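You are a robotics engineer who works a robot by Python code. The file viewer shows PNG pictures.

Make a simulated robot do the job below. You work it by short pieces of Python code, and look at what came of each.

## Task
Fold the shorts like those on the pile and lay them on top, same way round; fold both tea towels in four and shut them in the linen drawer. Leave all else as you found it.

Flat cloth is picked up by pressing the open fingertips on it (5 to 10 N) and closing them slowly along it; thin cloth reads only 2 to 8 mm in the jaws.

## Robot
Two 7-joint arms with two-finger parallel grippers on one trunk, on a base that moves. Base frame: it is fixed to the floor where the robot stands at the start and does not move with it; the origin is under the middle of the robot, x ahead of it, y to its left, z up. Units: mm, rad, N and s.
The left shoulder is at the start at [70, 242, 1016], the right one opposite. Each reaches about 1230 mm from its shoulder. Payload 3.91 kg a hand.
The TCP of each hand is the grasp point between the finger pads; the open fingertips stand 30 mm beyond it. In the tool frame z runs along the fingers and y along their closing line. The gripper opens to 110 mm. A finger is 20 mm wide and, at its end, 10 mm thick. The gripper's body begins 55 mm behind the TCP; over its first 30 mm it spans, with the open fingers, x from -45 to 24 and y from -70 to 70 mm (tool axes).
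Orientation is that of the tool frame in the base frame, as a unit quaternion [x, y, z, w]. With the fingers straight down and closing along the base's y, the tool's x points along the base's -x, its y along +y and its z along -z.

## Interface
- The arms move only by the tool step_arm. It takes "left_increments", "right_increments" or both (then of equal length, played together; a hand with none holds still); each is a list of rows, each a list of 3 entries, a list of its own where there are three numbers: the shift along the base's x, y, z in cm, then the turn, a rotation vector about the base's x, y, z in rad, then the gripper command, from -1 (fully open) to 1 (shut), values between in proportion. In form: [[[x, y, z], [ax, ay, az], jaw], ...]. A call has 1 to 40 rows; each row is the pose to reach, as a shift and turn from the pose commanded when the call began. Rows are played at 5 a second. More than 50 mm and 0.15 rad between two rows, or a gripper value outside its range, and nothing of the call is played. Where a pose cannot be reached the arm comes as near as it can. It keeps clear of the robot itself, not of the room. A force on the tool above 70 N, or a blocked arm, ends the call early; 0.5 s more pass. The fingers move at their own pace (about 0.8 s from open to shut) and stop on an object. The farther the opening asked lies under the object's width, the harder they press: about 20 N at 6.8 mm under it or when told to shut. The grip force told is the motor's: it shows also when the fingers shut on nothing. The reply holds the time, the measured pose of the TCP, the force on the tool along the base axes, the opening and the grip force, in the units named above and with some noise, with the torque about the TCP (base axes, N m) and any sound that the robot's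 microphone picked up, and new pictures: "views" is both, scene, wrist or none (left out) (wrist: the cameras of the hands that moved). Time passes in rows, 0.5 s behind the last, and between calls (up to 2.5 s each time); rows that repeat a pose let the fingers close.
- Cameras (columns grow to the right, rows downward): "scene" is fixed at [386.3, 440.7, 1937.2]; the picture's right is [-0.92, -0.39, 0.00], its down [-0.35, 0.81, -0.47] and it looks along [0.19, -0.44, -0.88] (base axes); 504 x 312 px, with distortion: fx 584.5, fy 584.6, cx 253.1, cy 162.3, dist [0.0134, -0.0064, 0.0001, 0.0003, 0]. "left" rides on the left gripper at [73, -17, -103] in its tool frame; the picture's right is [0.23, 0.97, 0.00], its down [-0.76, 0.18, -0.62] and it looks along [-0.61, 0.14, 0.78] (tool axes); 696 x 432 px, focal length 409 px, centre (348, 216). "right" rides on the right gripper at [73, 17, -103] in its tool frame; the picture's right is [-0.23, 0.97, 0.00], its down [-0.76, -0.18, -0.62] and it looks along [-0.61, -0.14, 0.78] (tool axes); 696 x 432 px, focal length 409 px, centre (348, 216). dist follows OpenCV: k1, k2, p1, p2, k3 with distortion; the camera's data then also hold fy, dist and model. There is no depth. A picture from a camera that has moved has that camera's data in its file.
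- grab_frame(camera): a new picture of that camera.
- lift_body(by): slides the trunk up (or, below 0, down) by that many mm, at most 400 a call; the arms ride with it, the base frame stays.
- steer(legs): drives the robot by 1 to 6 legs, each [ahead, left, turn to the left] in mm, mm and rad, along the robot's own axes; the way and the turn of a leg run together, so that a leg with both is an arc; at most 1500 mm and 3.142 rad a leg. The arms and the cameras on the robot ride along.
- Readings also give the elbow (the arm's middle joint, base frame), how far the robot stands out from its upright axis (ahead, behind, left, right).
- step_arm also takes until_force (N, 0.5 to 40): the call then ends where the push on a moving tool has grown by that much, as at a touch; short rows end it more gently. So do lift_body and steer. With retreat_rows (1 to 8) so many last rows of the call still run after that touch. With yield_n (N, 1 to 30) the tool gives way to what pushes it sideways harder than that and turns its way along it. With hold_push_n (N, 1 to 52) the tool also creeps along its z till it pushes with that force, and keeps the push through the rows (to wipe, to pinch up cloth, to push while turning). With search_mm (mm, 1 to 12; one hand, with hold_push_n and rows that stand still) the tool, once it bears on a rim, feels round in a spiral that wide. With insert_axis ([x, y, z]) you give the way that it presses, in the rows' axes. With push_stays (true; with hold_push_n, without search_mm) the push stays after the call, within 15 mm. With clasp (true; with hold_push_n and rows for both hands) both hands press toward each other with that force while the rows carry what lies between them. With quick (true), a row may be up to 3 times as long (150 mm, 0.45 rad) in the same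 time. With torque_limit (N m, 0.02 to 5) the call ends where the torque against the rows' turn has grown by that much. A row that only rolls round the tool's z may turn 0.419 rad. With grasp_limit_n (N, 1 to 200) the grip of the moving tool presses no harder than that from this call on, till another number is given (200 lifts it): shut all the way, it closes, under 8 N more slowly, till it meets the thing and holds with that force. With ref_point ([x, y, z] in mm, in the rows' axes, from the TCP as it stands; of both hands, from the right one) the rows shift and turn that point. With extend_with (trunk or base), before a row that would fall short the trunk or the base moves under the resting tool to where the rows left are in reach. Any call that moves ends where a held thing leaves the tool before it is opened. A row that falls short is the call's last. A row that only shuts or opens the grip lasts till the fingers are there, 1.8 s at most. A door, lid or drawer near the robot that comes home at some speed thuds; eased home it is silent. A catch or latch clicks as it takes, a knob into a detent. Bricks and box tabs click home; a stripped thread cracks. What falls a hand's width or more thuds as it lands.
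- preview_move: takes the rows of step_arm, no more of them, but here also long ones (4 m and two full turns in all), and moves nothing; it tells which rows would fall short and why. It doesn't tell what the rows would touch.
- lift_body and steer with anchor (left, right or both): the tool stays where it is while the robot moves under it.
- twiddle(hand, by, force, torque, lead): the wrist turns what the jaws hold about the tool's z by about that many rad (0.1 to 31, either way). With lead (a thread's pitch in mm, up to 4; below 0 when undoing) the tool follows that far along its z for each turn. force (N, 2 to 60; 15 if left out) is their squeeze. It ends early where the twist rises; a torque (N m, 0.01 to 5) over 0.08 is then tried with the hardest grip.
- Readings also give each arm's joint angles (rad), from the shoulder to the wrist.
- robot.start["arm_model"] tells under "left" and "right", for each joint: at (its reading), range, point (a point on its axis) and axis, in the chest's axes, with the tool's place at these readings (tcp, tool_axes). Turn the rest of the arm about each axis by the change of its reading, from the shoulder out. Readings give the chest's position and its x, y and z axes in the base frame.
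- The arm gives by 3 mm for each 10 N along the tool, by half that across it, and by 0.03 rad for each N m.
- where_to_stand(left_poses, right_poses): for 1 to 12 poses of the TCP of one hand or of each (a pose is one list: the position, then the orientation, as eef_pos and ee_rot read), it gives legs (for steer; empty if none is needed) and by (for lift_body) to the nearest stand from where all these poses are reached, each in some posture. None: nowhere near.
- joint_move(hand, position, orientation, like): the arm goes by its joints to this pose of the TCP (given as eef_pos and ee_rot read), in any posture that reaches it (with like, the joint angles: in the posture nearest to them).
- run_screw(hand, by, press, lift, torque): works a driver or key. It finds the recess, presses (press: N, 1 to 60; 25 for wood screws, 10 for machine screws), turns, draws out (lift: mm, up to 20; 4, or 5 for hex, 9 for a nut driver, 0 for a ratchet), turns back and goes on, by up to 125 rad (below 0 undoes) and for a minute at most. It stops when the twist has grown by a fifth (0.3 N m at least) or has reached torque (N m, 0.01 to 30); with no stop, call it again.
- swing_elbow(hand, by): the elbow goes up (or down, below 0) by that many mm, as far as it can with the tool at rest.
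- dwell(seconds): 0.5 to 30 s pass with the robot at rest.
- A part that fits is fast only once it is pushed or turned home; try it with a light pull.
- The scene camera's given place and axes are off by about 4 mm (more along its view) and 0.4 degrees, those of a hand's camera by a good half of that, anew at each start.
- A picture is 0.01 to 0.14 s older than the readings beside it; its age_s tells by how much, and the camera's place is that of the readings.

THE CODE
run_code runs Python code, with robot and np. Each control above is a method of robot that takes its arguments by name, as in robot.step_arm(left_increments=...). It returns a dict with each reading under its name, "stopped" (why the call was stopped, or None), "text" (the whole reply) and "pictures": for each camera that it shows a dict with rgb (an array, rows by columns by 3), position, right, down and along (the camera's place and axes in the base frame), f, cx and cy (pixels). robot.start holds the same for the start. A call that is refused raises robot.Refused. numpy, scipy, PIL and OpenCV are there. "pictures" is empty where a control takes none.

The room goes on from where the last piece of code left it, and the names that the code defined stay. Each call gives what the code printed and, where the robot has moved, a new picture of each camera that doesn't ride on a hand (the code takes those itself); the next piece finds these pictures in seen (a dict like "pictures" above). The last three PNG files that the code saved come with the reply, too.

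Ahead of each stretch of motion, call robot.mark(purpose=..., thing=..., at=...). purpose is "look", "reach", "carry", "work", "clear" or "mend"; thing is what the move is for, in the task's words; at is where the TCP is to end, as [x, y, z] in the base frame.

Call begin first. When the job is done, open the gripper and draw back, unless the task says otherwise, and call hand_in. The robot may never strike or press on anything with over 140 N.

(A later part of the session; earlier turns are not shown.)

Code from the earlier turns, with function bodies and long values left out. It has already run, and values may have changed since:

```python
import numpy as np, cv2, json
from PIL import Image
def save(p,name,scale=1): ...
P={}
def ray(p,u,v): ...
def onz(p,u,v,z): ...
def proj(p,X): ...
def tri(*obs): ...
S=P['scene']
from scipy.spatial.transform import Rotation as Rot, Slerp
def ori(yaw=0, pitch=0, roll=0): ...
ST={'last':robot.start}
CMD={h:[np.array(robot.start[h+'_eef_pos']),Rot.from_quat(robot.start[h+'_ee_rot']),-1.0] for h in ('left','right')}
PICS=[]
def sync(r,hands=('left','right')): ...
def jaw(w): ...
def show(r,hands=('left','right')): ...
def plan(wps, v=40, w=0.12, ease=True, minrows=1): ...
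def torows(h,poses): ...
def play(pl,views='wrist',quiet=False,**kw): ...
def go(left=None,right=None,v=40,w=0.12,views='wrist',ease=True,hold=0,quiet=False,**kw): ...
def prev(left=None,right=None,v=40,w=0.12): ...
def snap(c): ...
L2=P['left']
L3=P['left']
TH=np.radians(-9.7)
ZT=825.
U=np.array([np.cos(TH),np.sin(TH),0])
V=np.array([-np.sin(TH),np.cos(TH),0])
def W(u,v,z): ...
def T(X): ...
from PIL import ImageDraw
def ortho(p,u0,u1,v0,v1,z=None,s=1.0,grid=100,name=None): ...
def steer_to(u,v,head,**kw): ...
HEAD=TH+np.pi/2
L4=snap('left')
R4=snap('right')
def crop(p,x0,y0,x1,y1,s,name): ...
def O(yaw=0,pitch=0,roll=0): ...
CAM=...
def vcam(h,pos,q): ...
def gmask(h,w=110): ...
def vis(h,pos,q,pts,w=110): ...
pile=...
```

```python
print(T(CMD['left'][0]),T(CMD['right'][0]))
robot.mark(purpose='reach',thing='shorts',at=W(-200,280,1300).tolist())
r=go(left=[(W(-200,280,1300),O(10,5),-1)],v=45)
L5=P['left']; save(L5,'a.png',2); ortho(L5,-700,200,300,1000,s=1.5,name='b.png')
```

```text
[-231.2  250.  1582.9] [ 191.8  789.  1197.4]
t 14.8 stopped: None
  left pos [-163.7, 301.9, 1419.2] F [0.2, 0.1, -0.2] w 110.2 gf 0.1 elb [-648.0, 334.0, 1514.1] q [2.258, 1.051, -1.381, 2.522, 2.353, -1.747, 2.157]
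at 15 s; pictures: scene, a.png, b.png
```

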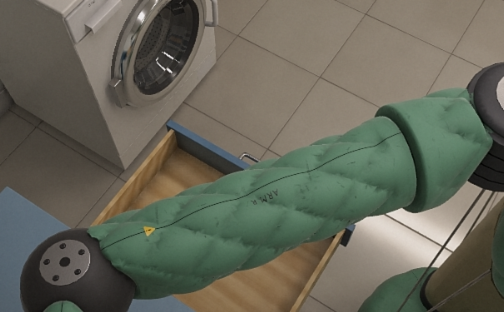

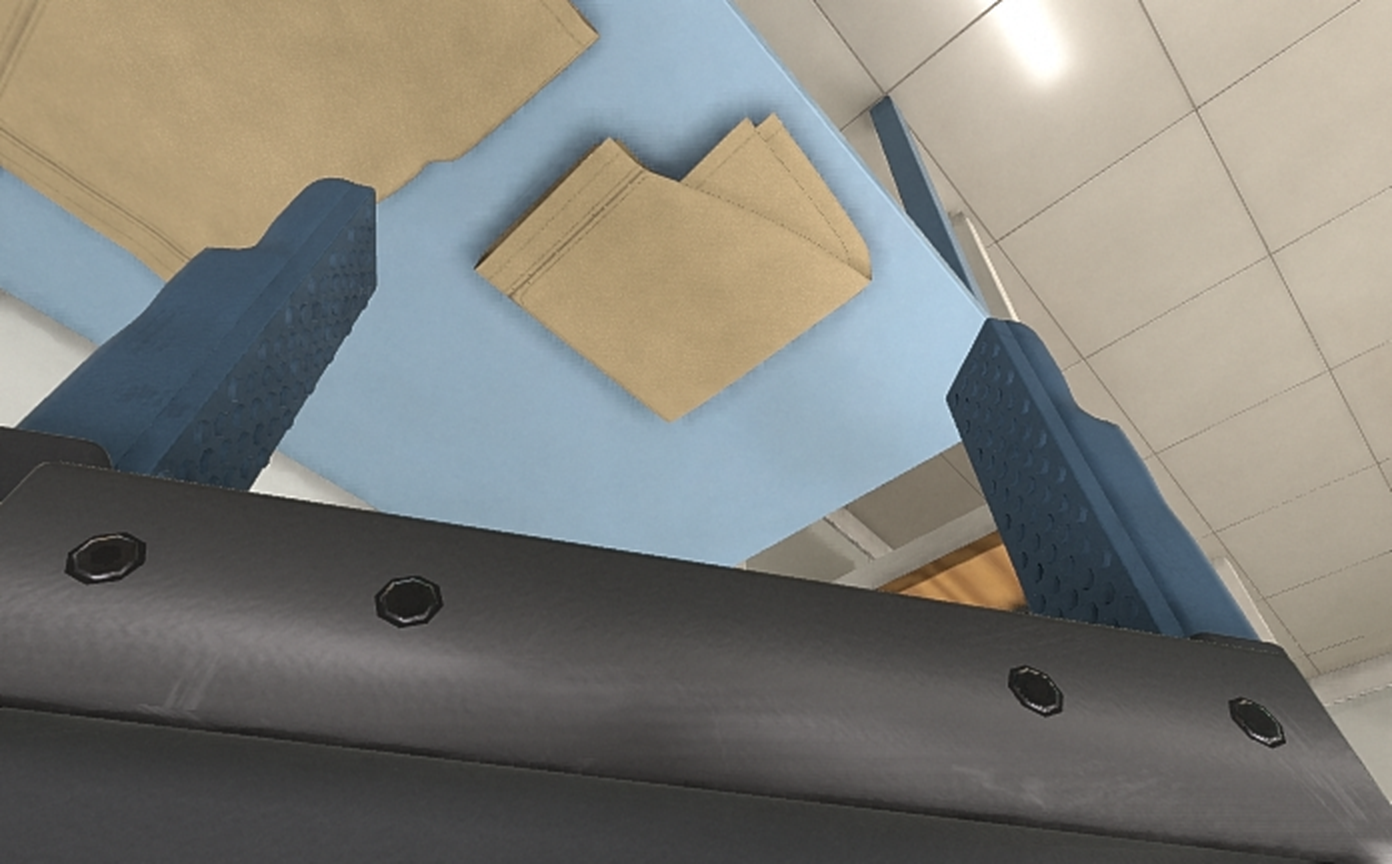

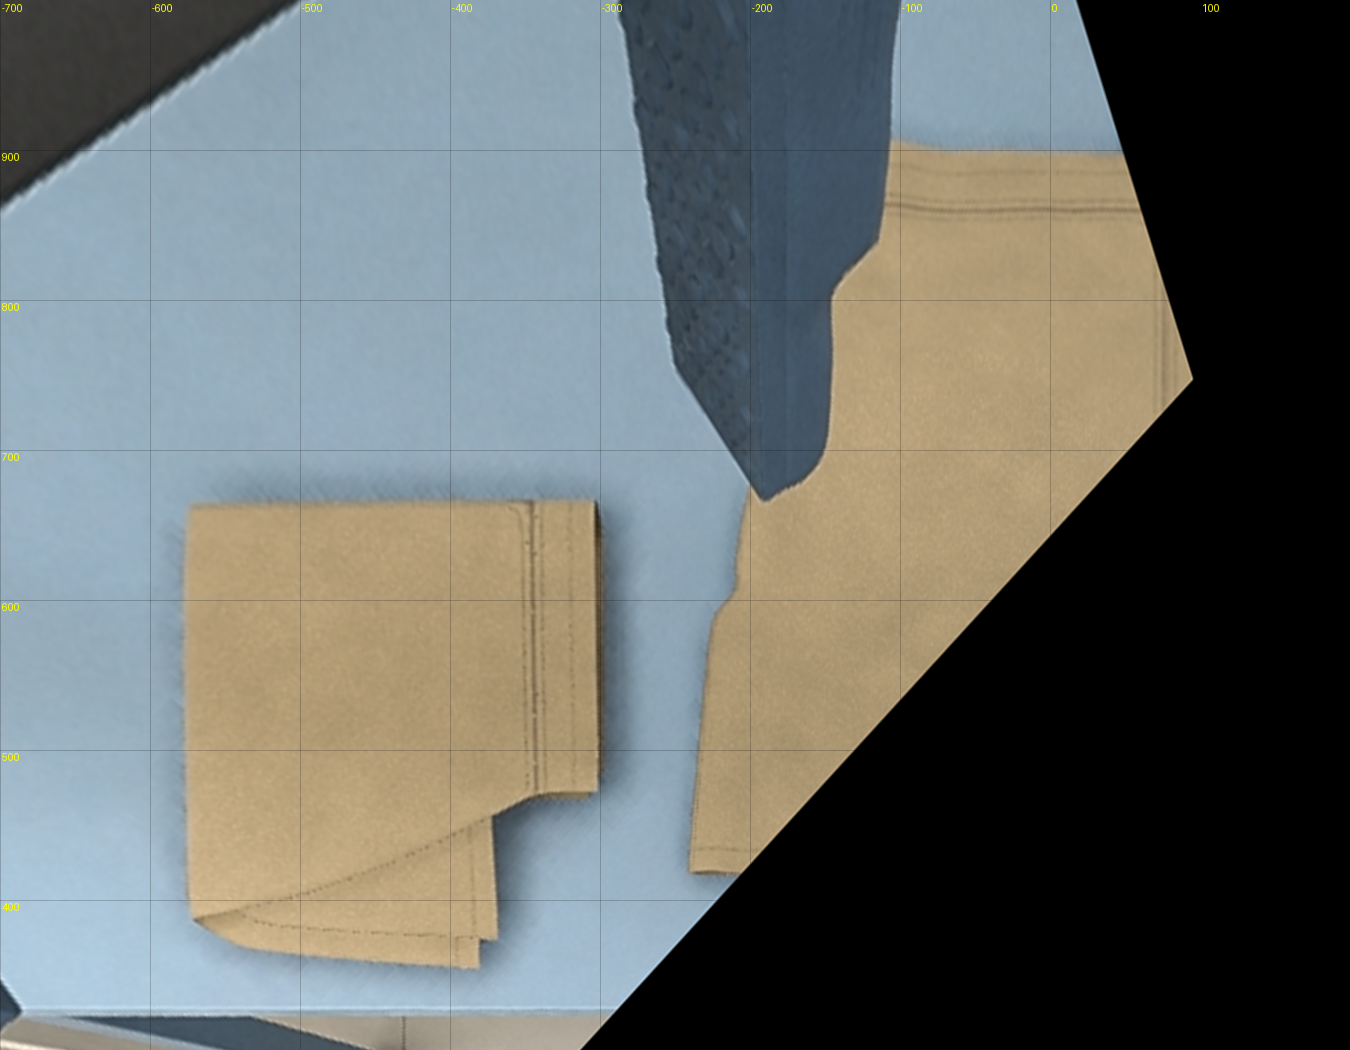

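```python
print(r['text'][-900:]); print([k for k in r])
crop(L5,225,45,450,220,6,'a.png')
for nm,a,b in [('waist far',(148.3,11.3),(237.6,133.3)),('fold far',(203.5,132),(336,210.5)),('fold near',(315.5,115.5),(435,140)),('hem1',(301.3,22),(374.6,58.5)),('hem2',(312.3,27.3),(386.8,56.5))]:
    X,e=tri((L4,*a),(L5,*b)); print(nm,T(X),np.round(e,1))
```

```text
ripper_force: 0.1
left_joint angles: [2.258, 1.051, -1.381, 2.522, 2.353, -1.747, 2.157]
left_elbow: [-648.0, 334.0, 1514.1]
left hand out of reach, approached as far as the arm can: row 7 (row 7: joint 4 at its end (1 is at the shoulder); short by 24.0 mm and 0.087 rad)
right_eef_pos: [323.7, 745.2, 1197.0]
right_ee_rot: [-0.645, 0.764, -0.002, 0.0]
right_force: [0.1, -0.4, -0.1]
right_wrist_torque: [0.05, 0.02, 0.0]
right_grip_width: 110.2
right_gripper_force: 0.1
right_joint angles: [1.6, 0.684, -1.471, 1.569, 1.587, -1.688, 0.887]
right_elbow: [620.0, 336.0, 1335.0]
left joints allow a turn about the tool's z of: [5.411, -1.047]
trunk travel left (down, up): [-762.0, 178.0]
robot x, y, heading: [-13.9, -73.1, 1.405]
stands out: [920.0, 270.0, 780.0, 640.0]
chest position: [-12.8, -64.2, 1316.8]
chest axes: [[0.1677, 0.9858, -0.0086], [-0.9858, 0.1677, -0.0007], [0.0007, 0.0086, 1.0]]
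['stopped', 'text', 'clock', 'left_eef_pos', 'left_ee_rot', 'left_force', 'left_wrist_torque', 'left_grip_width', 'left_gripper_force', 'left_joint angles', 'left_elbow', 'left hand out of reach, approached as far as the arm can', 'right_eef_pos', 'right_ee_rot', 'right_force', 'right_wrist_torque', 'right_grip_width', 'right_gripper_force', 'right_joint angles', 'right_elbow', "left joints allow a turn about the tool's z of", 'trunk travel left (down, up)', 'robot x, y, heading', 'stands out', 'chest position', 'chest axes', 'pictures']
waist far [-305.9  669.3  815.4] [0.5 0.5]
fold far [-568.   653.3  835.2] [1.4 1.4]
fold near [-566.9  386.4  832.3] [0.5 0.5]
hem1 [-371.5  374.   820.6] [1.3 1.3]
hem2 [-382.5  354.9  824.4] [0. 0.]
at 15 s; pictures: a.png
```

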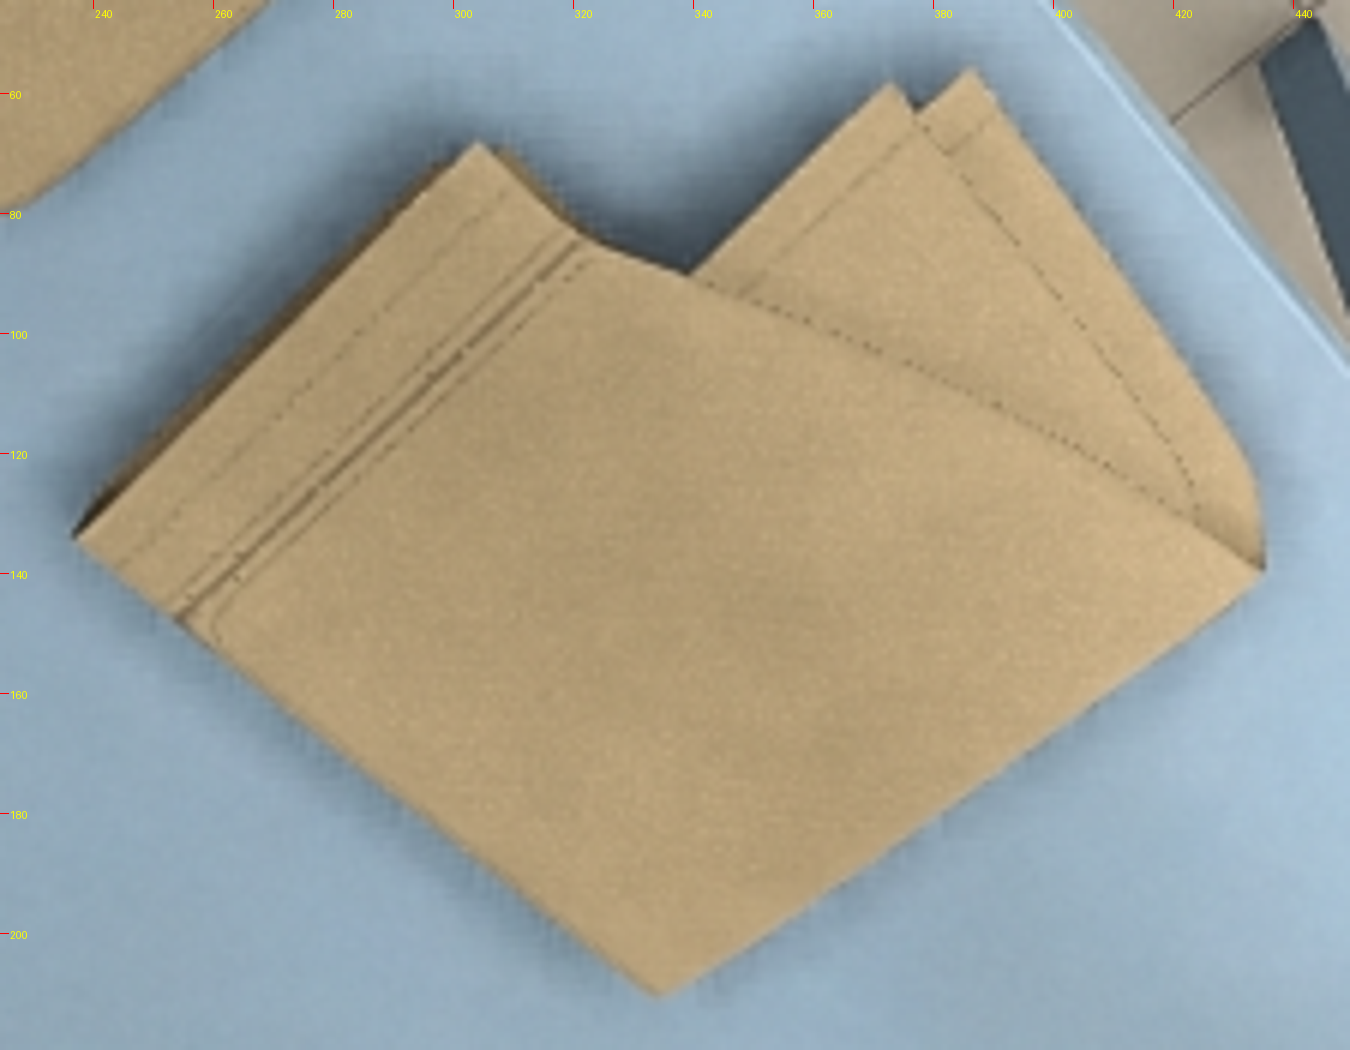

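```python
def short(r): return [k+': '+str(r[k]) for k in r if 'out of reach' in k or 'fall' in k]
def show(r,hands=('left','right')):
    print('t',r['clock'],'stopped:',r['stopped'],short(r))
    for h in hands:
        print(' ',h,'T',T(r[h+'_eef_pos']),'F',r[h+'_force'],'w',r[h+'_grip_width'],'gf',r[h+'_gripper_force'],'elbT',T(r[h+'_elbow']),'q',r[h+'_joint angles'])
    std=set(robot.start.keys())
    for k in r:
        if k not in std and 'out of reach' not in k and 'allow a turn' not in k: print('  ',k,':',r[k])
def play(pl,views='wrist',quiet=False,**kw):
    n=len(next(iter(pl.values())))
    nch=int(np.ceil(n/40)); ch=int(np.ceil(n/nch))
    for a in range(0,n,ch):
        args={h+'_increments':torows(h,pl[h][a:a+ch]) for h in pl}
        lastc=a+ch>=n
        if views and lastc: args['views']=views
        r=robot.step_arm(**args,**kw); ST['last']=r
        for h in pl:
            p,q,j=pl[h][a:a+ch][-1]; CMD[h]=[p.copy(),q,j]
        bad=r['stopped'] or short(r)
        if bad or 'hold_push_n' in kw or 'yield_n' in kw: sync(r,list(pl))
        if bad: break
    for c,p in r['pictures'].items():
        P[c]=p; PICS.append((c,p))
    if not quiet or bad: show(r,list(pl))
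    return r
sync(ST['last'])
ortho(R4,-200,500,750,1050,s=2,name='a.png'); ortho(L3,200,500,380,950,s=2,name='b.png',grid=50)
def arc(p0,p1,h,q0,q1,n=8,j=None):
    out=[]; sl=Slerp([0,1],Rot.concatenate([q0,q1]))
    for k in range(1,n+1):
        th=np.pi*k/n; s=(1-np.cos(th))/2; s=0.5*s+0.5*k/n
        p=np.array(p0)*(1-s)+np.array(p1)*s; p[2]+=h*np.sin(th)
        out.append((p,sl(s),j))
    return out
Lw=[(W(0,420,1250),O(15),None),(W(368,432,950),O(0),None),(W(350,432,855),O(0),None)]+arc(W(350,432,855),W(-195,432,865),210,O(0),O(0,0,-40))
Rw=[(W(220,830,1100),O(0),None),(W(245,878,950),O(0),None),(W(225,878,855),O(0),None)]+arc(W(225,878,855),W(-70,878,865),120,O(0),O(0,0,-40))
print(T(O(0,0,-40).apply([0,0,100])))
prev(left=Lw,right=Rw)
```

```text
[ 64.3   0.  -76.6]
every row is in reach
at 15 s; pictures: scene, a.png, b.png
```

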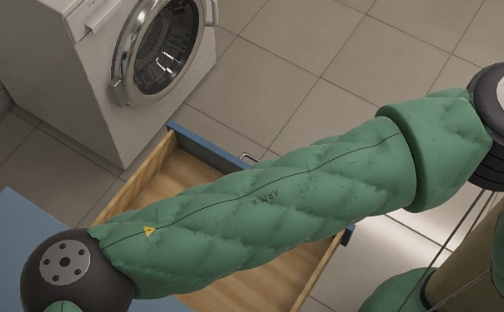

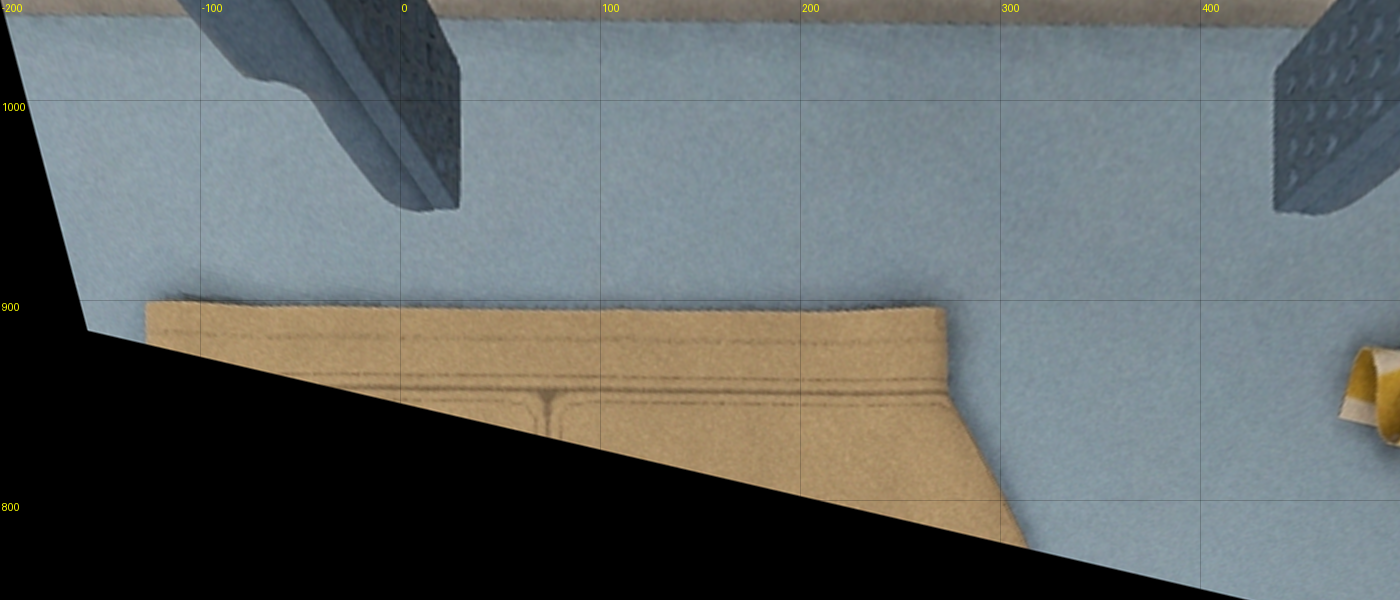

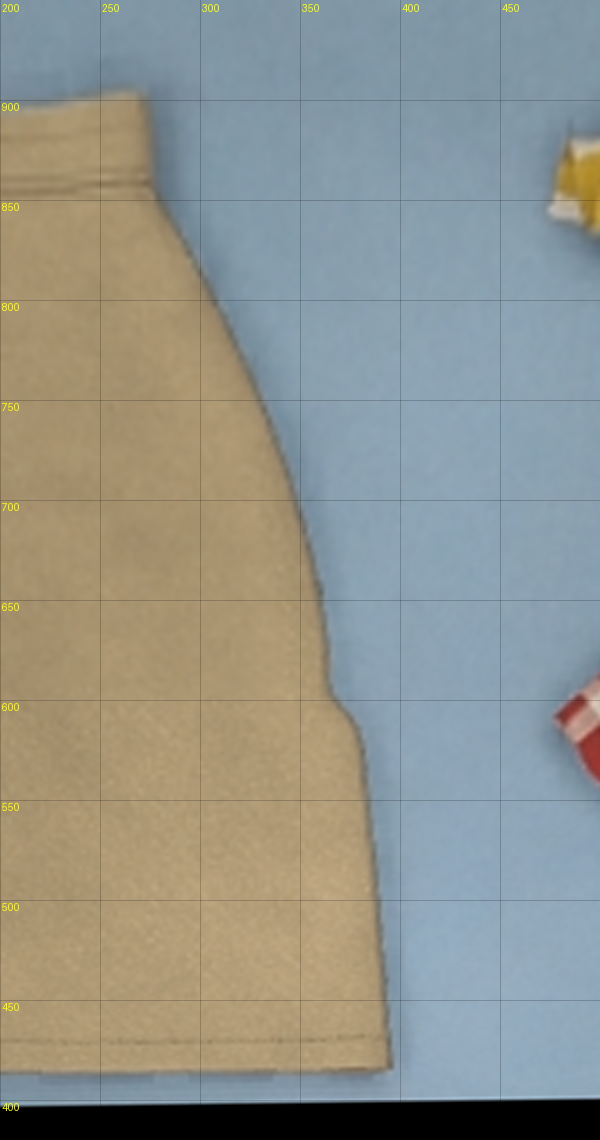

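```python
robot.mark(purpose='reach',thing='shorts',at=W(364,436,940).tolist())
r=go(left=[(W(0,420,1250),O(15),jaw(90)),(W(362,436,940),O(0),jaw(54))],right=[(W(215,830,1100),O(0),jaw(90)),(W(240,874,940),O(0),jaw(54))],v=45)
save(P['left'],'a.png',1.5);save(P['right'],'b.png',1.5)
a=ortho(P['left'],280,480,370,570,s=3,name='t1.png',grid=20);b=ortho(P['right'],150,350,790,990,s=3,name='t2.png',grid=20)
def hcat(names,out):
    ims=[Image.open(n) for n in names]; I=Image.new('RGB',(sum(i.width for i in ims),max(i.height for i in ims)));x=0
    for i in ims: I.paste(i,(x,0)); x+=i.width
    I.save(out)
hcat(['t1.png','t2.png'],'c.png')
save(P['left'],'t1.png');save(P['right'],'t2.png');hcat(['t1.png','t2.png'],'a.png')
import os; os.remove('t1.png');os.remove('t2.png');os.remove('b.png')
```

```text
t 20.1 stopped: None []
  left T [362.8 435.4 939.6] F [-0.2, 0.0, -0.1] w 54.1 gf 0.0 elbT [-110.8  517.7 1286. ] q [1.534, -0.183, -1.88, 1.653, 1.492, -1.271, 1.852]
  right T [240.3 872.3 940.8] F [0.2, -0.3, -0.1] w 54.4 gf 0.0 elbT [ 516.3  451.4 1224. ] q [1.374, 0.6, -1.571, 1.269, 1.433, -1.405, 0.677]
at 20 s; pictures: scene, c.png, a.png
```

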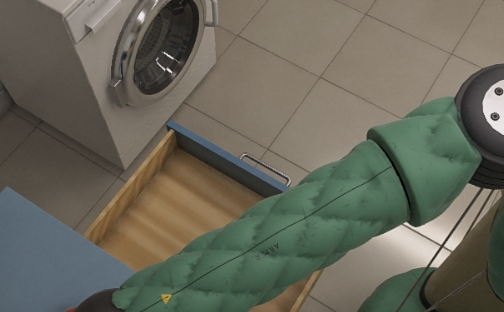

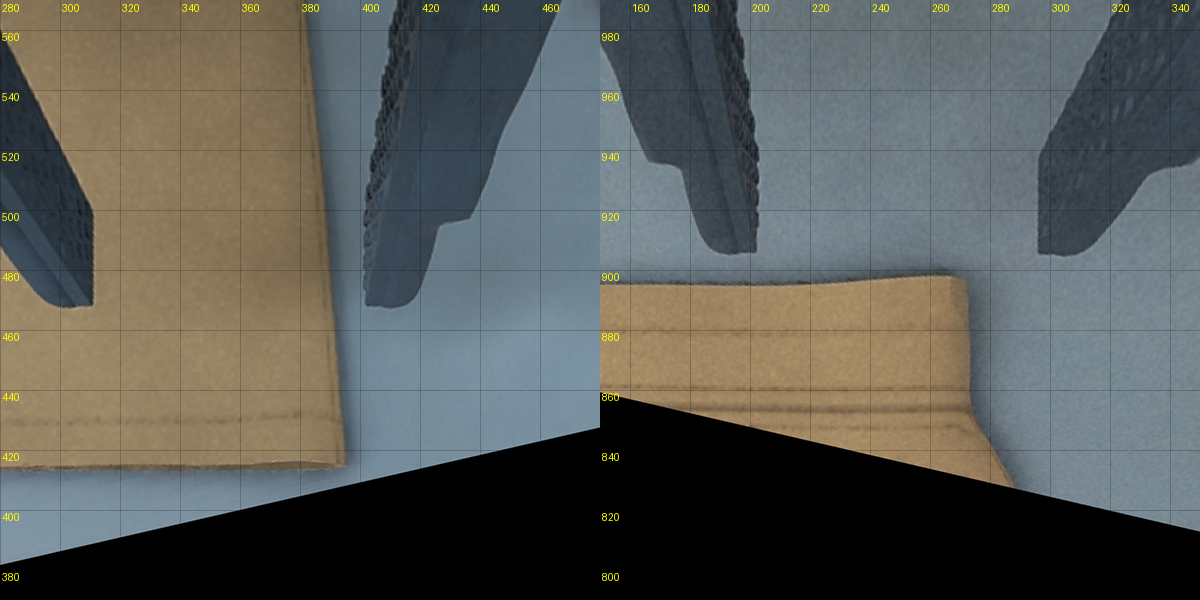

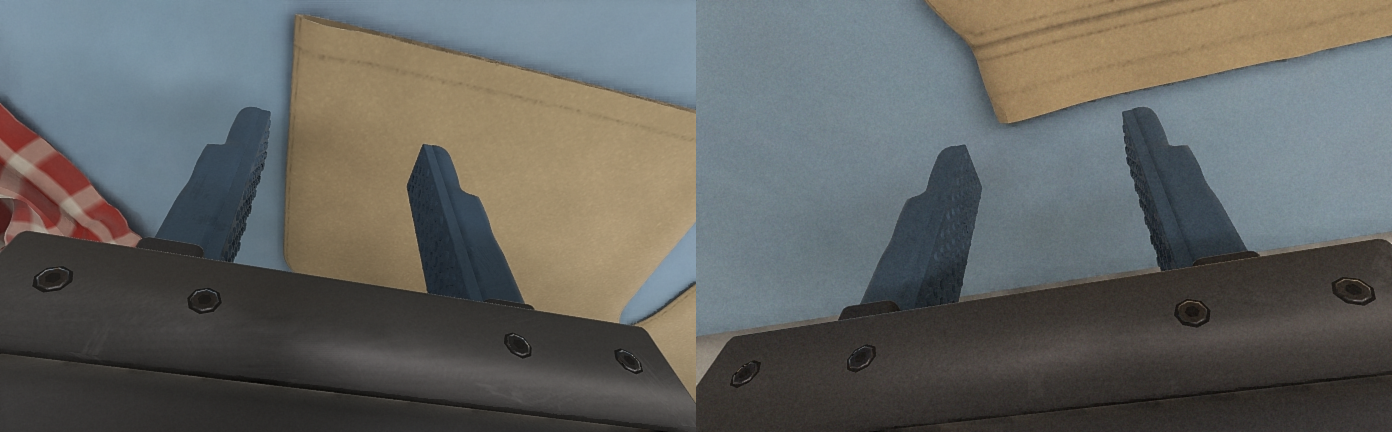

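```python
def pinch(spec,w0,force=7,still=6,step=7,views='wrist',**kw):
    # spec: hand -> shift direction (unit vector, base) of the TCP while closing (zero: symmetric)
    ws=list(np.arange(w0-step,11,-step))+[0]
    pl={}
    for h,d in spec.items():
        p,q,j=CMD[h]; d=np.array(d,float)
        pl[h]=[(p.copy(),q,j)]*still+[(p+d*(w0-max(w,6))/2,q,jaw(w)) for w in ws]
        pl[h]+=[pl[h][-1]]*3
    return play(pl,views,hold_push_n=force,**kw)
def both(name='a.png',s=1):
    a=np.hstack([P['left']['rgb'],P['right']['rgb']]); I=Image.fromarray(a)
    if s!=1: I=I.resize((int(I.width*s),int(I.height*s)),Image.LANCZOS)
    I.save(name)
robot.mark(purpose='reach',thing='shorts',at=W(338,436,857).tolist())
r=go(left=[(W(361,436,867),O(0),None)],right=[(W(240,874,868),O(0),None)],v=30,views=None)
r=pinch({'left':-U,'right':-U},54)
both()
```

```text
t 21.9 stopped: None []
  left T [361.4 435.4 866.7] F [-0.1, 0.2, 0.1] w 54.1 gf 0.0 elbT [-102.6  511.  1242. ] q [1.456, -0.199, -1.953, 1.595, 1.424, -1.215, 1.841]
  right T [240.3 873.  868.9] F [-0.2, -0.2, 0.0] w 54.4 gf 0.0 elbT [ 501.   451.9 1187. ] q [1.297, 0.569, -1.573, 1.201, 1.393, -1.337, 0.651]
t 25.3 stopped: None []
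  left T [337.8 435.8 852.8] F [2.2, 0.7, 6.9] w 3.7 gf 6.0 elbT [-123.6  515.5 1233. ] q [1.44, -0.161, -1.969, 1.627, 1.4, -1.204, 1.843]
  right T [216.5 873.4 853.6] F [1.5, -2.2, 7.4] w 8.8 gf 19.7 elbT [ 481.6  458.7 1175. ] q [1.276, 0.527, -1.566, 1.168, 1.381, -1.335, 0.665]
   left_mean force : [2.15, 0.27, 6.91]
   right_mean force : [1.7, -1.88, 6.78]
at 25 s; pictures: scene, a.png
```

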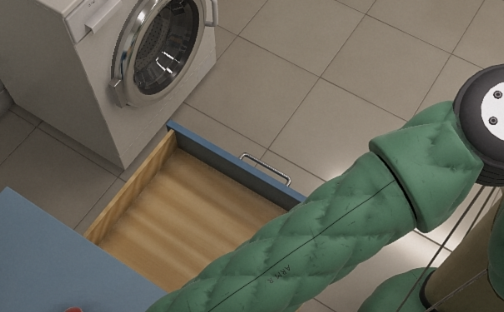

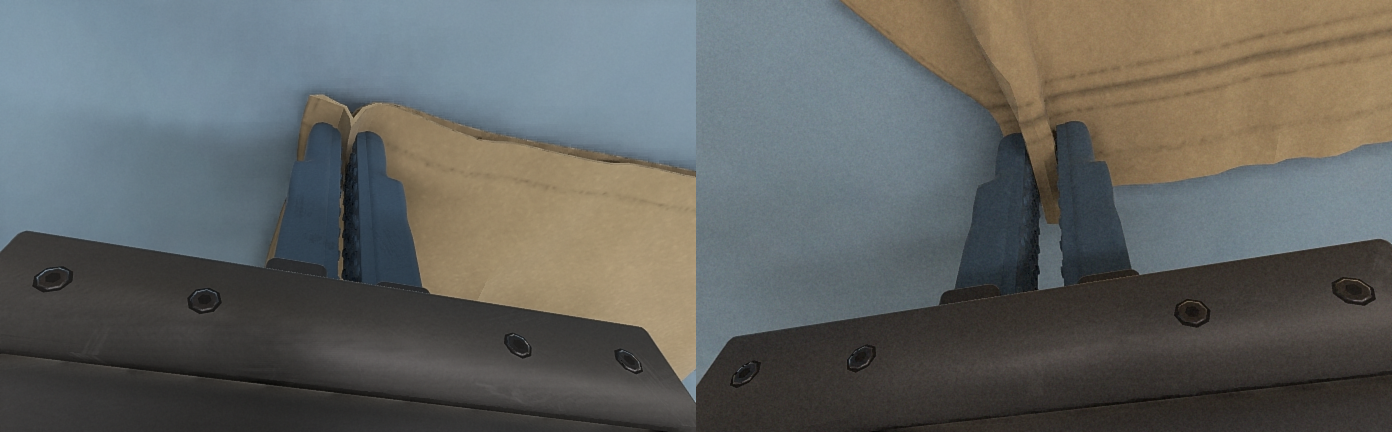

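```python
ZT=823.
def tip2tcp(tip,q): return np.array(tip)-q.apply([0,0,30])
def arc(p0,p1,h,q0,q1,n=12,j=None):
    # p0,p1: fingertip points; returns TCP waypoints
    out=[]; sl=Slerp([0,1],Rot.concatenate([q0,q1]))
    for k in range(1,n+1):
        th=np.pi*k/n; s=(1-np.cos(th))/2; s=0.65*s+0.35*k/n
        p=np.array(p0)*(1-s)+np.array(p1)*s; p[2]+=h*np.sin(th)
        q=sl(s); out.append((tip2tcp(p,q),q,j))
    return out
def tip(h): return CMD[h][0]+CMD[h][1].apply([0,0,30])
Lw=arc(tip('left'),W(-173,436,839),195,O(0),O(0,0,-40),j=1)
Rw=arc(tip('right'),W(-62,875,841),107,O(0),O(0,0,-40),j=1)
prev(left=Lw,right=Rw)
robot.mark(purpose='work',thing='shorts',at=Lw[-1][0].tolist())
r=go(left=Lw,right=Rw,v=32)
both()
```

```text
every row is in reach
t 31.4 stopped: None []
  left T [-193.4  435.2  858.8] F [1.1, 0.1, -0.3] w 3.1 gf 5.4 elbT [-720.2  237.  1231. ] q [1.293, 1.136, -1.962, 2.213, 1.503, -0.527, 0.894]
  right T [-84.  875.  862.1] F [0.2, -0.9, 0.1] w 5.8 gf 15.2 elbT [ 100.5  498.1 1175. ] q [1.318, -0.197, -1.838, 0.543, 1.134, -1.742, 0.81]
at 32 s; pictures: scene, a.png
```

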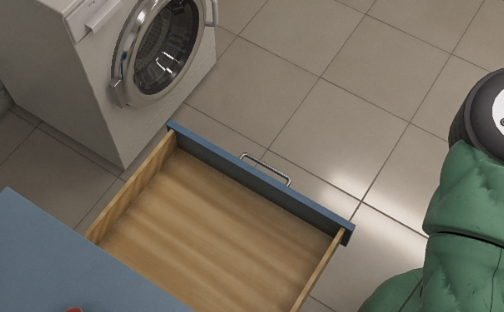

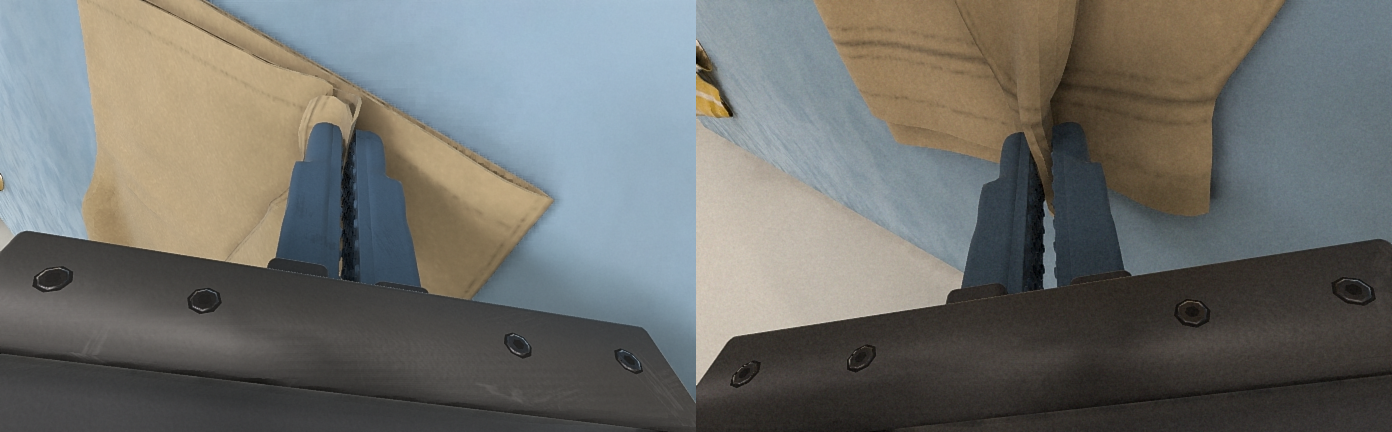

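```python
robot.mark(purpose='clear',thing='shorts',at=W(-230,420,1130).tolist())
pl={}
for h in ('left','right'):
    p,q,j=CMD[h]; up=-q.apply([0,1,0]); up=up if up[2]>0 else -up
    pl[h]=[(p+up*5,q,jaw(14)),(p+up*10,q,jaw(24)),(p+up*13,q,jaw(30)),(p+up*13-U*8,q,jaw(30)),(p+up*13-U*24,q,jaw(30)),(p+up*13-U*42+[0,0,2],q,jaw(30)),(p+up*13-U*58+[0,0,10],q,jaw(30))]
sv={h:list(CMD[h]) for h in CMD}
for h in pl: CMD[h]=list(pl[h][-1])
nx=plan({'left':[(W(-245,436,930),O(0,0,-30),jaw(60)),(W(-190,440,1130),O(-15),-1)],'right':[(W(-125,860,940),O(0,0,-25),jaw(60)),(W(40,700,1150),O(35),-1)]},v=42)
CMD.update(sv)
for h in pl: pl[h]+=nx[h]
def prevpl(pl):
    n=len(next(iter(pl.values()))); idx=np.unique(np.linspace(0,n-1,min(n,40)).round().astype(int))
    r=robot.preview_move(**{h+'_increments':torows(h,[pl[h][i] for i in idx]) for h in pl}); print(r['text']); return 'every row is in reach' in r['text']
ok=prevpl(pl)
```

```text
right hand would fall short: row 6, 7 (row 6: joint 2 at its end (1 is at the shoulder); short by 5.0 mm and 0.0 rad; another posture of the arm reaches the last pose; with extend_with the robot looks for a place from which the rows are in reach)
at 32 s; pictures: scene
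```

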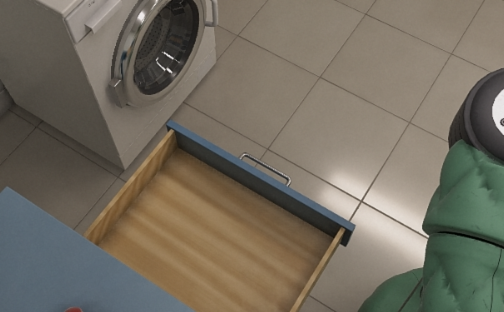

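```python
def release_rows(h,out,q1,dist=58,w=30,rise=8):
    p,q,j=CMD[h]; up=q.apply([0,1,0]); up=up if up[2]>0 else -up
    t=p+q.apply([0,0,30]); sl=Slerp([0,1],Rot.concatenate([q,q1])); rows=[]
    for a,ww in ((0.37,0.45),(0.72,0.78),(1,1)): rows.append((tip2tcp(t+up*a*(w-4)/2,q),q,jaw(w*ww)))
    t=t+up*(w-4)/2
    for f,rz in ((0.14,0),(0.41,0),(0.72,0.25),(1,1)):
        qq=sl(f); rows.append((tip2tcp(t+out*dist*f+np.array([0,0,rise*rz]),qq),qq,jaw(w)))
    return rows
def chain(pl,wps,**kw):
    sv={h:list(CMD[h]) for h in CMD}
    for h in pl: CMD[h]=list(pl[h][-1])
    nx=plan(wps,**kw); CMD.update(sv)
    return {h:pl[h]+nx[h] for h in pl}
pl={'left':release_rows('left',-U,O(0,0,-36)),'right':release_rows('right',-U,O(0,0,-24))}
pl=chain(pl,{'left':[(W(-245,436,930),O(0,0,-28),jaw(60)),(W(-190,440,1130),O(-15),-1)],'right':[(W(-115,860,940),O(0,0,-15),jaw(60)),(W(60,680,1150),O(35),-1)]},v=42)
if prevpl(pl):
    r=play(pl); both()
    ortho(P['left'],-350,200,350,1000,s=1.2,name='t1.png',grid=50);ortho(P['right'],-350,200,350,1000,s=1.2,name='t2.png',grid=50);hcat(['t1.png','t2.png'],'b.png');os.remove('t1.png');os.remove('t2.png')
```

```text
every row is in reach
t 36.7 stopped: None []
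  left T [-190.6  439.5 1127.5] F [0.1, 0.2, -0.1] w 108.5 gf 0.1 elbT [-672.9  316.1 1389. ] q [1.812, 0.979, -1.827, 2.421, 1.609, -1.436, 1.161]
  right T [  59.8  679.  1147.7] F [-0.3, 0.0, -0.4] w 107.8 gf 0.1 elbT [ 514.6  461.3 1296. ] q [1.511, 0.599, -1.447, 1.822, 1.538, -1.667, 0.611]
at 37 s; pictures: scene, a.png, b.png
```

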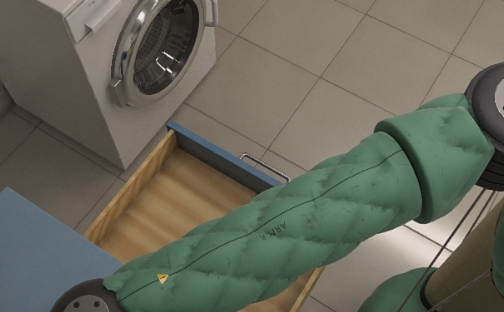

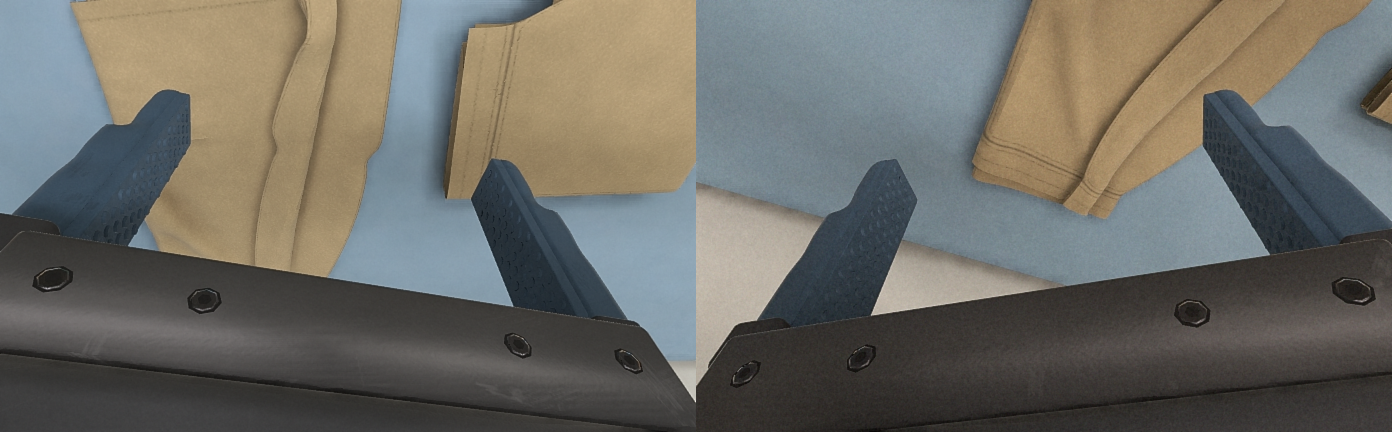

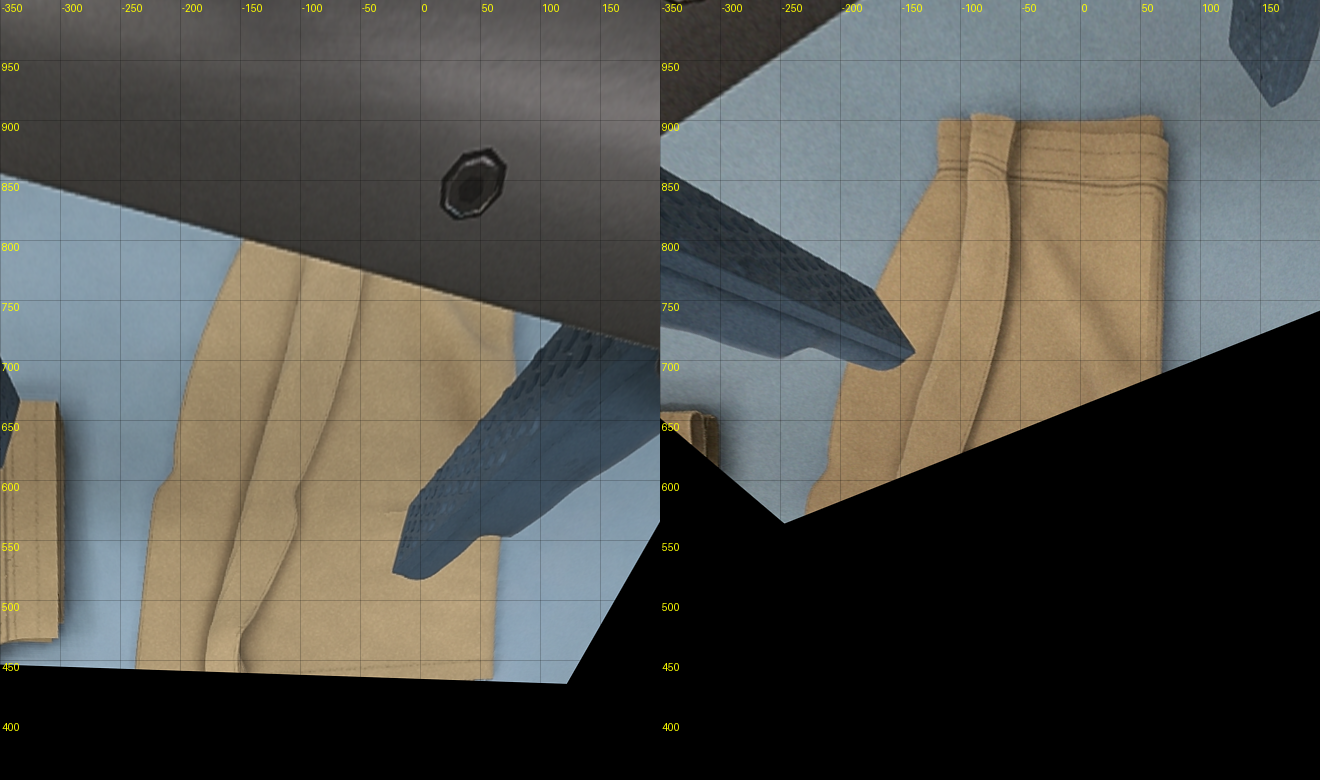

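```python
robot.mark(purpose='mend',thing='shorts',at=W(-240,525,860).tolist())
zt=829.5+30
Lw=[(W(-90,520,960),O(-90),-1),(W(-82,525,zt+12),O(-98),None),(W(-88,526,zt),O(-98),None)]
Rw=[(W(-20,790,960),O(88),-1),(W(-28,795,zt+12),O(88),None),(W(-34,795,zt),O(88),None)]
pl=plan({'left':Lw,'right':Rw},v=40)
pl=chain(pl,{'left':[(W(-235,530,zt-1),O(-95),None)],'right':[(W(-185,803,zt-1),O(84),None)]},v=16,ease=False)
pl=chain(pl,{'left':[(W(-255,530,zt+15),O(-95),None),(W(-300,560,1080),O(-85),None)],'right':[(W(-203,803,zt+15),O(84),None),(W(60,810,1080),O(90),None)]},v=40)
print(len(pl['left']))
ok=prevpl(pl)
```

```text
37
every row is in reach
at 37 s; pictures: scene
```

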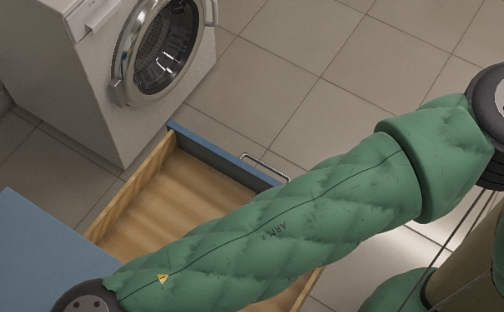

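```python
r=go(left=Lw,right=Rw,v=40,hold=1)
both('a.png')
if not r['stopped'] and r['left_force'][2]<2.5 and r['right_force'][2]<2.5:
    r=go(left=[(W(-235,530,zt-1),O(-95),None)],right=[(W(-185,803,zt-1),O(84),None)],v=16)
    both('b.png')
```

```text
t 41.1 stopped: None []
  left T [-89.1 525.5 856.3] F [0.3, -0.8, 0.6] w 108.5 gf 0.1 elbT [-535.9  447.1 1268. ] q [1.501, 0.632, -2.044, 2.051, 1.253, -1.141, -0.208]
  right T [-34.3 794.  857.1] F [0.8, 0.1, 2.2] w 107.8 gf 0.2 elbT [ 365.   499.6 1168. ] q [1.288, 0.3, -1.628, 1.295, 1.333, -1.354, -0.501]
t 44.0 stopped: None []
  left T [-235.6  529.7  856.1] F [1.6, 0.0, 1.2] w 108.5 gf 0.0 elbT [-645.3  356.4 1288. ] q [1.541, 0.894, -2.101, 2.087, 1.25, -1.101, -0.382]
  right T [-185.   802.2  856.7] F [1.5, -1.5, 3.0] w 107.8 gf 0.0 elbT [ 221.1  511.6 1158. ] q [1.276, 0.03, -1.607, 1.04, 1.325, -1.377, -0.422]
at 44 s; pictures: scene, a.png, b.png
```

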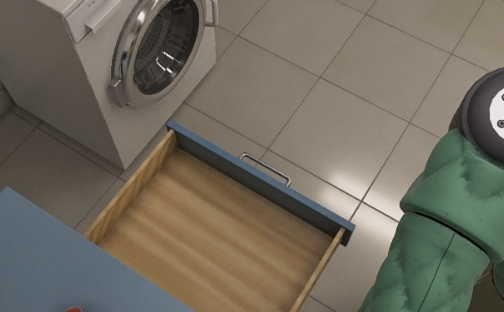

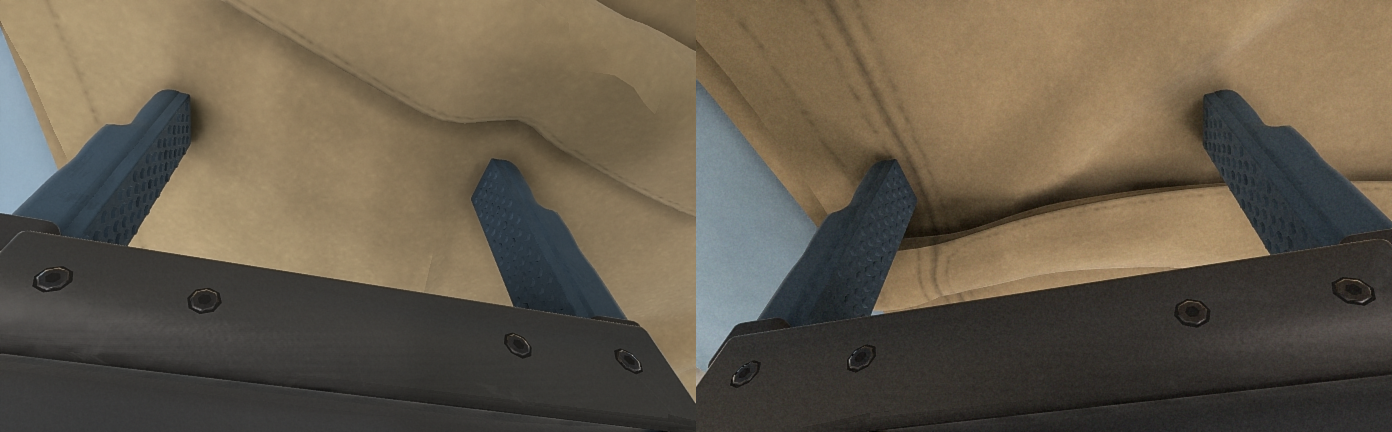

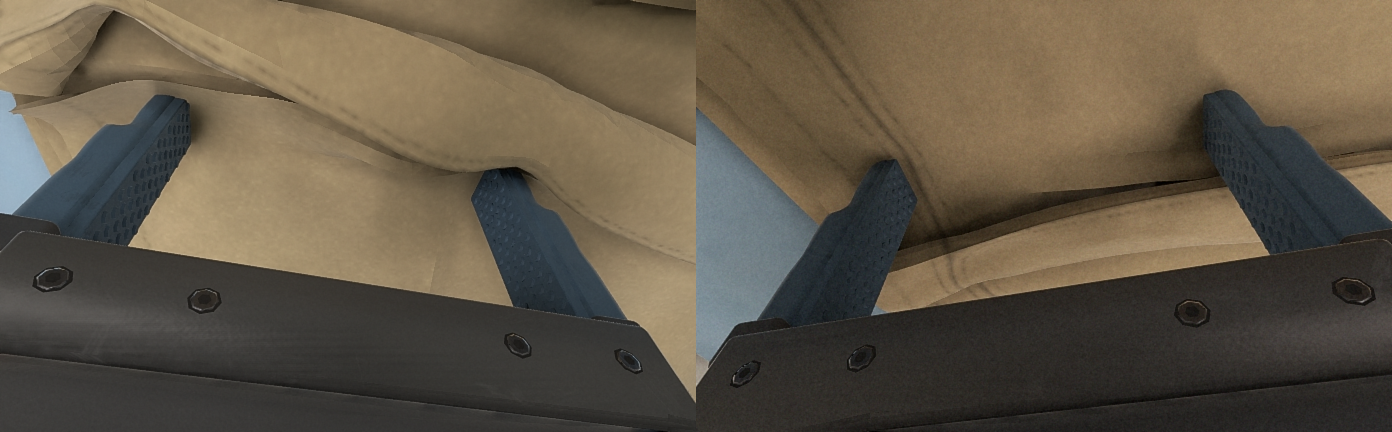

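```python
robot.mark(purpose='mend',thing='shorts',at=W(-20,526,857).tolist())
r=go(left=[(W(-20,526,zt-1),O(-98),None)],right=[(W(33,795,zt-1),O(88),None)],v=22)
both('a.png')
```

```text
t 47.4 stopped: None []
  left T [-20.6 524.8 856.2] F [-1.1, 0.3, 1.2] w 108.5 gf 0.1 elbT [-477.4  478.4 1257. ] q [1.484, 0.506, -2.012, 2.004, 1.269, -1.166, -0.133]
  right T [ 33.2 794.1 856.8] F [-1.3, -0.6, 2.0] w 107.8 gf 0.1 elbT [ 420.3  484.8 1171. ] q [1.286, 0.405, -1.625, 1.361, 1.332, -1.346, -0.539]
at 47 s; pictures: scene, a.png
```

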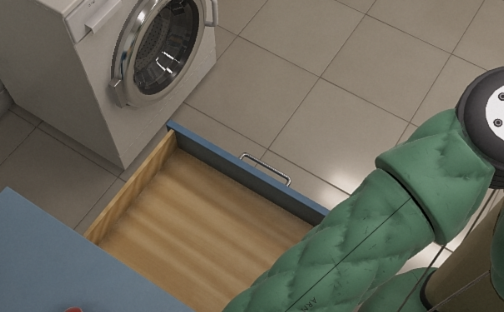

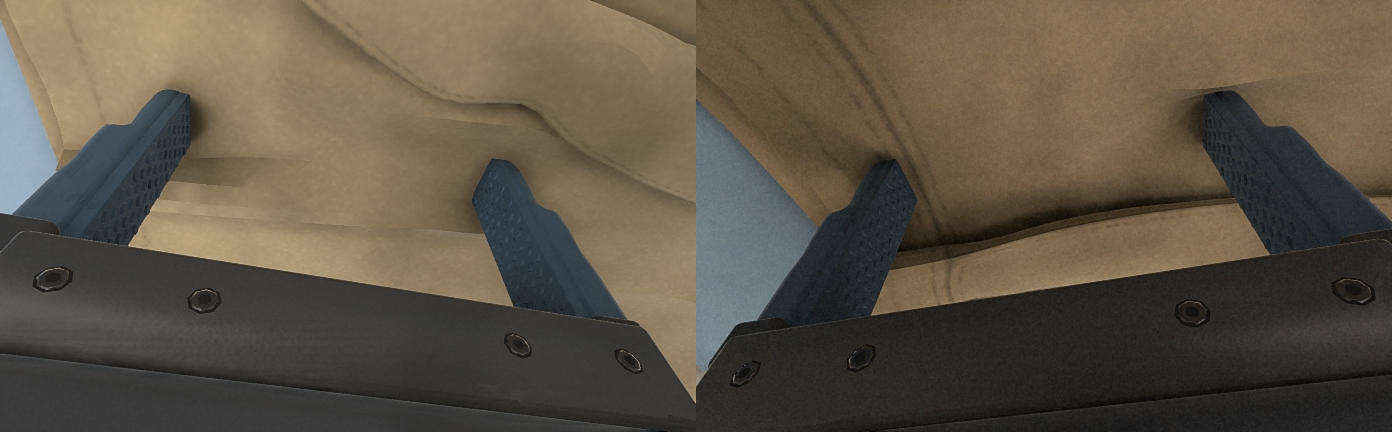

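```python
def sync(r,hands=('left','right')):
    for h in hands:
        q=Rot.from_quat(r[h+'_ee_rot']); F=np.array(r[h+'_force'],float); a=q.apply([0,0,1])
        if np.linalg.norm(F)<1.5: F=F*0
        Fa=(F@a)*a
        CMD[h][0]=np.array(r[h+'_eef_pos'],float)-0.3*Fa-0.15*(F-Fa); CMD[h][1]=q
def resync(hands=('left','right')):
    r=robot.grab_frame(camera='scene')
    if 'left_eef_pos' not in r: r=ST['last']
    for h in hands:
        d=np.array(r[h+'_eef_pos'])-CMD[h][0]; dq=(Rot.from_quat(r[h+'_ee_rot'])*CMD[h][1].inv()).magnitude()
        print('resync',h,d,round(dq,3))
    sync(r,hands)
def orth2(u0,u1,v0,v1,s,name='b.png',grid=50,z=None,cams=('left','right')):
    ns=[]
    for i,c in enumerate(cams):
        ortho(P[c] if isinstance(c,str) else c,u0,u1,v0,v1,z=z,s=s,name='/tmp/t%d.png'%i,grid=grid); ns.append('/tmp/t%d.png'%i)
    hcat(ns,name)
robot.mark(purpose='mend',thing='shorts',at=W(-200,470,1170).tolist())
Lw=[(W(-20,526,900),None,None),(W(-200,470,1170),O(-75),None)];Rw=[(W(33,795,900),None,None),(W(200,760,1200),O(102,10),None)]
pl=plan({'left':Lw,'right':Rw},v=42)
if prevpl(pl):
    r=play(pl); resync(); snap('left');snap('right'); both(); orth2(-450,250,350,1000,1.0,z=826)
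```

```text
every row is in reach
t 50.4 stopped: None []
  left T [-200.6  469.9 1166.7] F [0.0, 0.4, -0.4] w 108.5 gf 0.1 elbT [-675.1  305.6 1413. ] q [1.899, 0.988, -1.827, 2.356, 1.705, -1.456, 0.03]
  right T [ 199.8  759.6 1196.9] F [-0.2, 0.0, -0.1] w 107.8 gf 0.1 elbT [ 588.3  410.  1315. ] q [1.553, 0.763, -1.403, 1.641, 1.702, -1.616, -0.89]
resync left [-0.6  0.  -3.3] 0.005
resync right [-0.3 -0.3 -3.1] 0.005
at 50 s; pictures: scene, t0.png, t1.png, b.png
```

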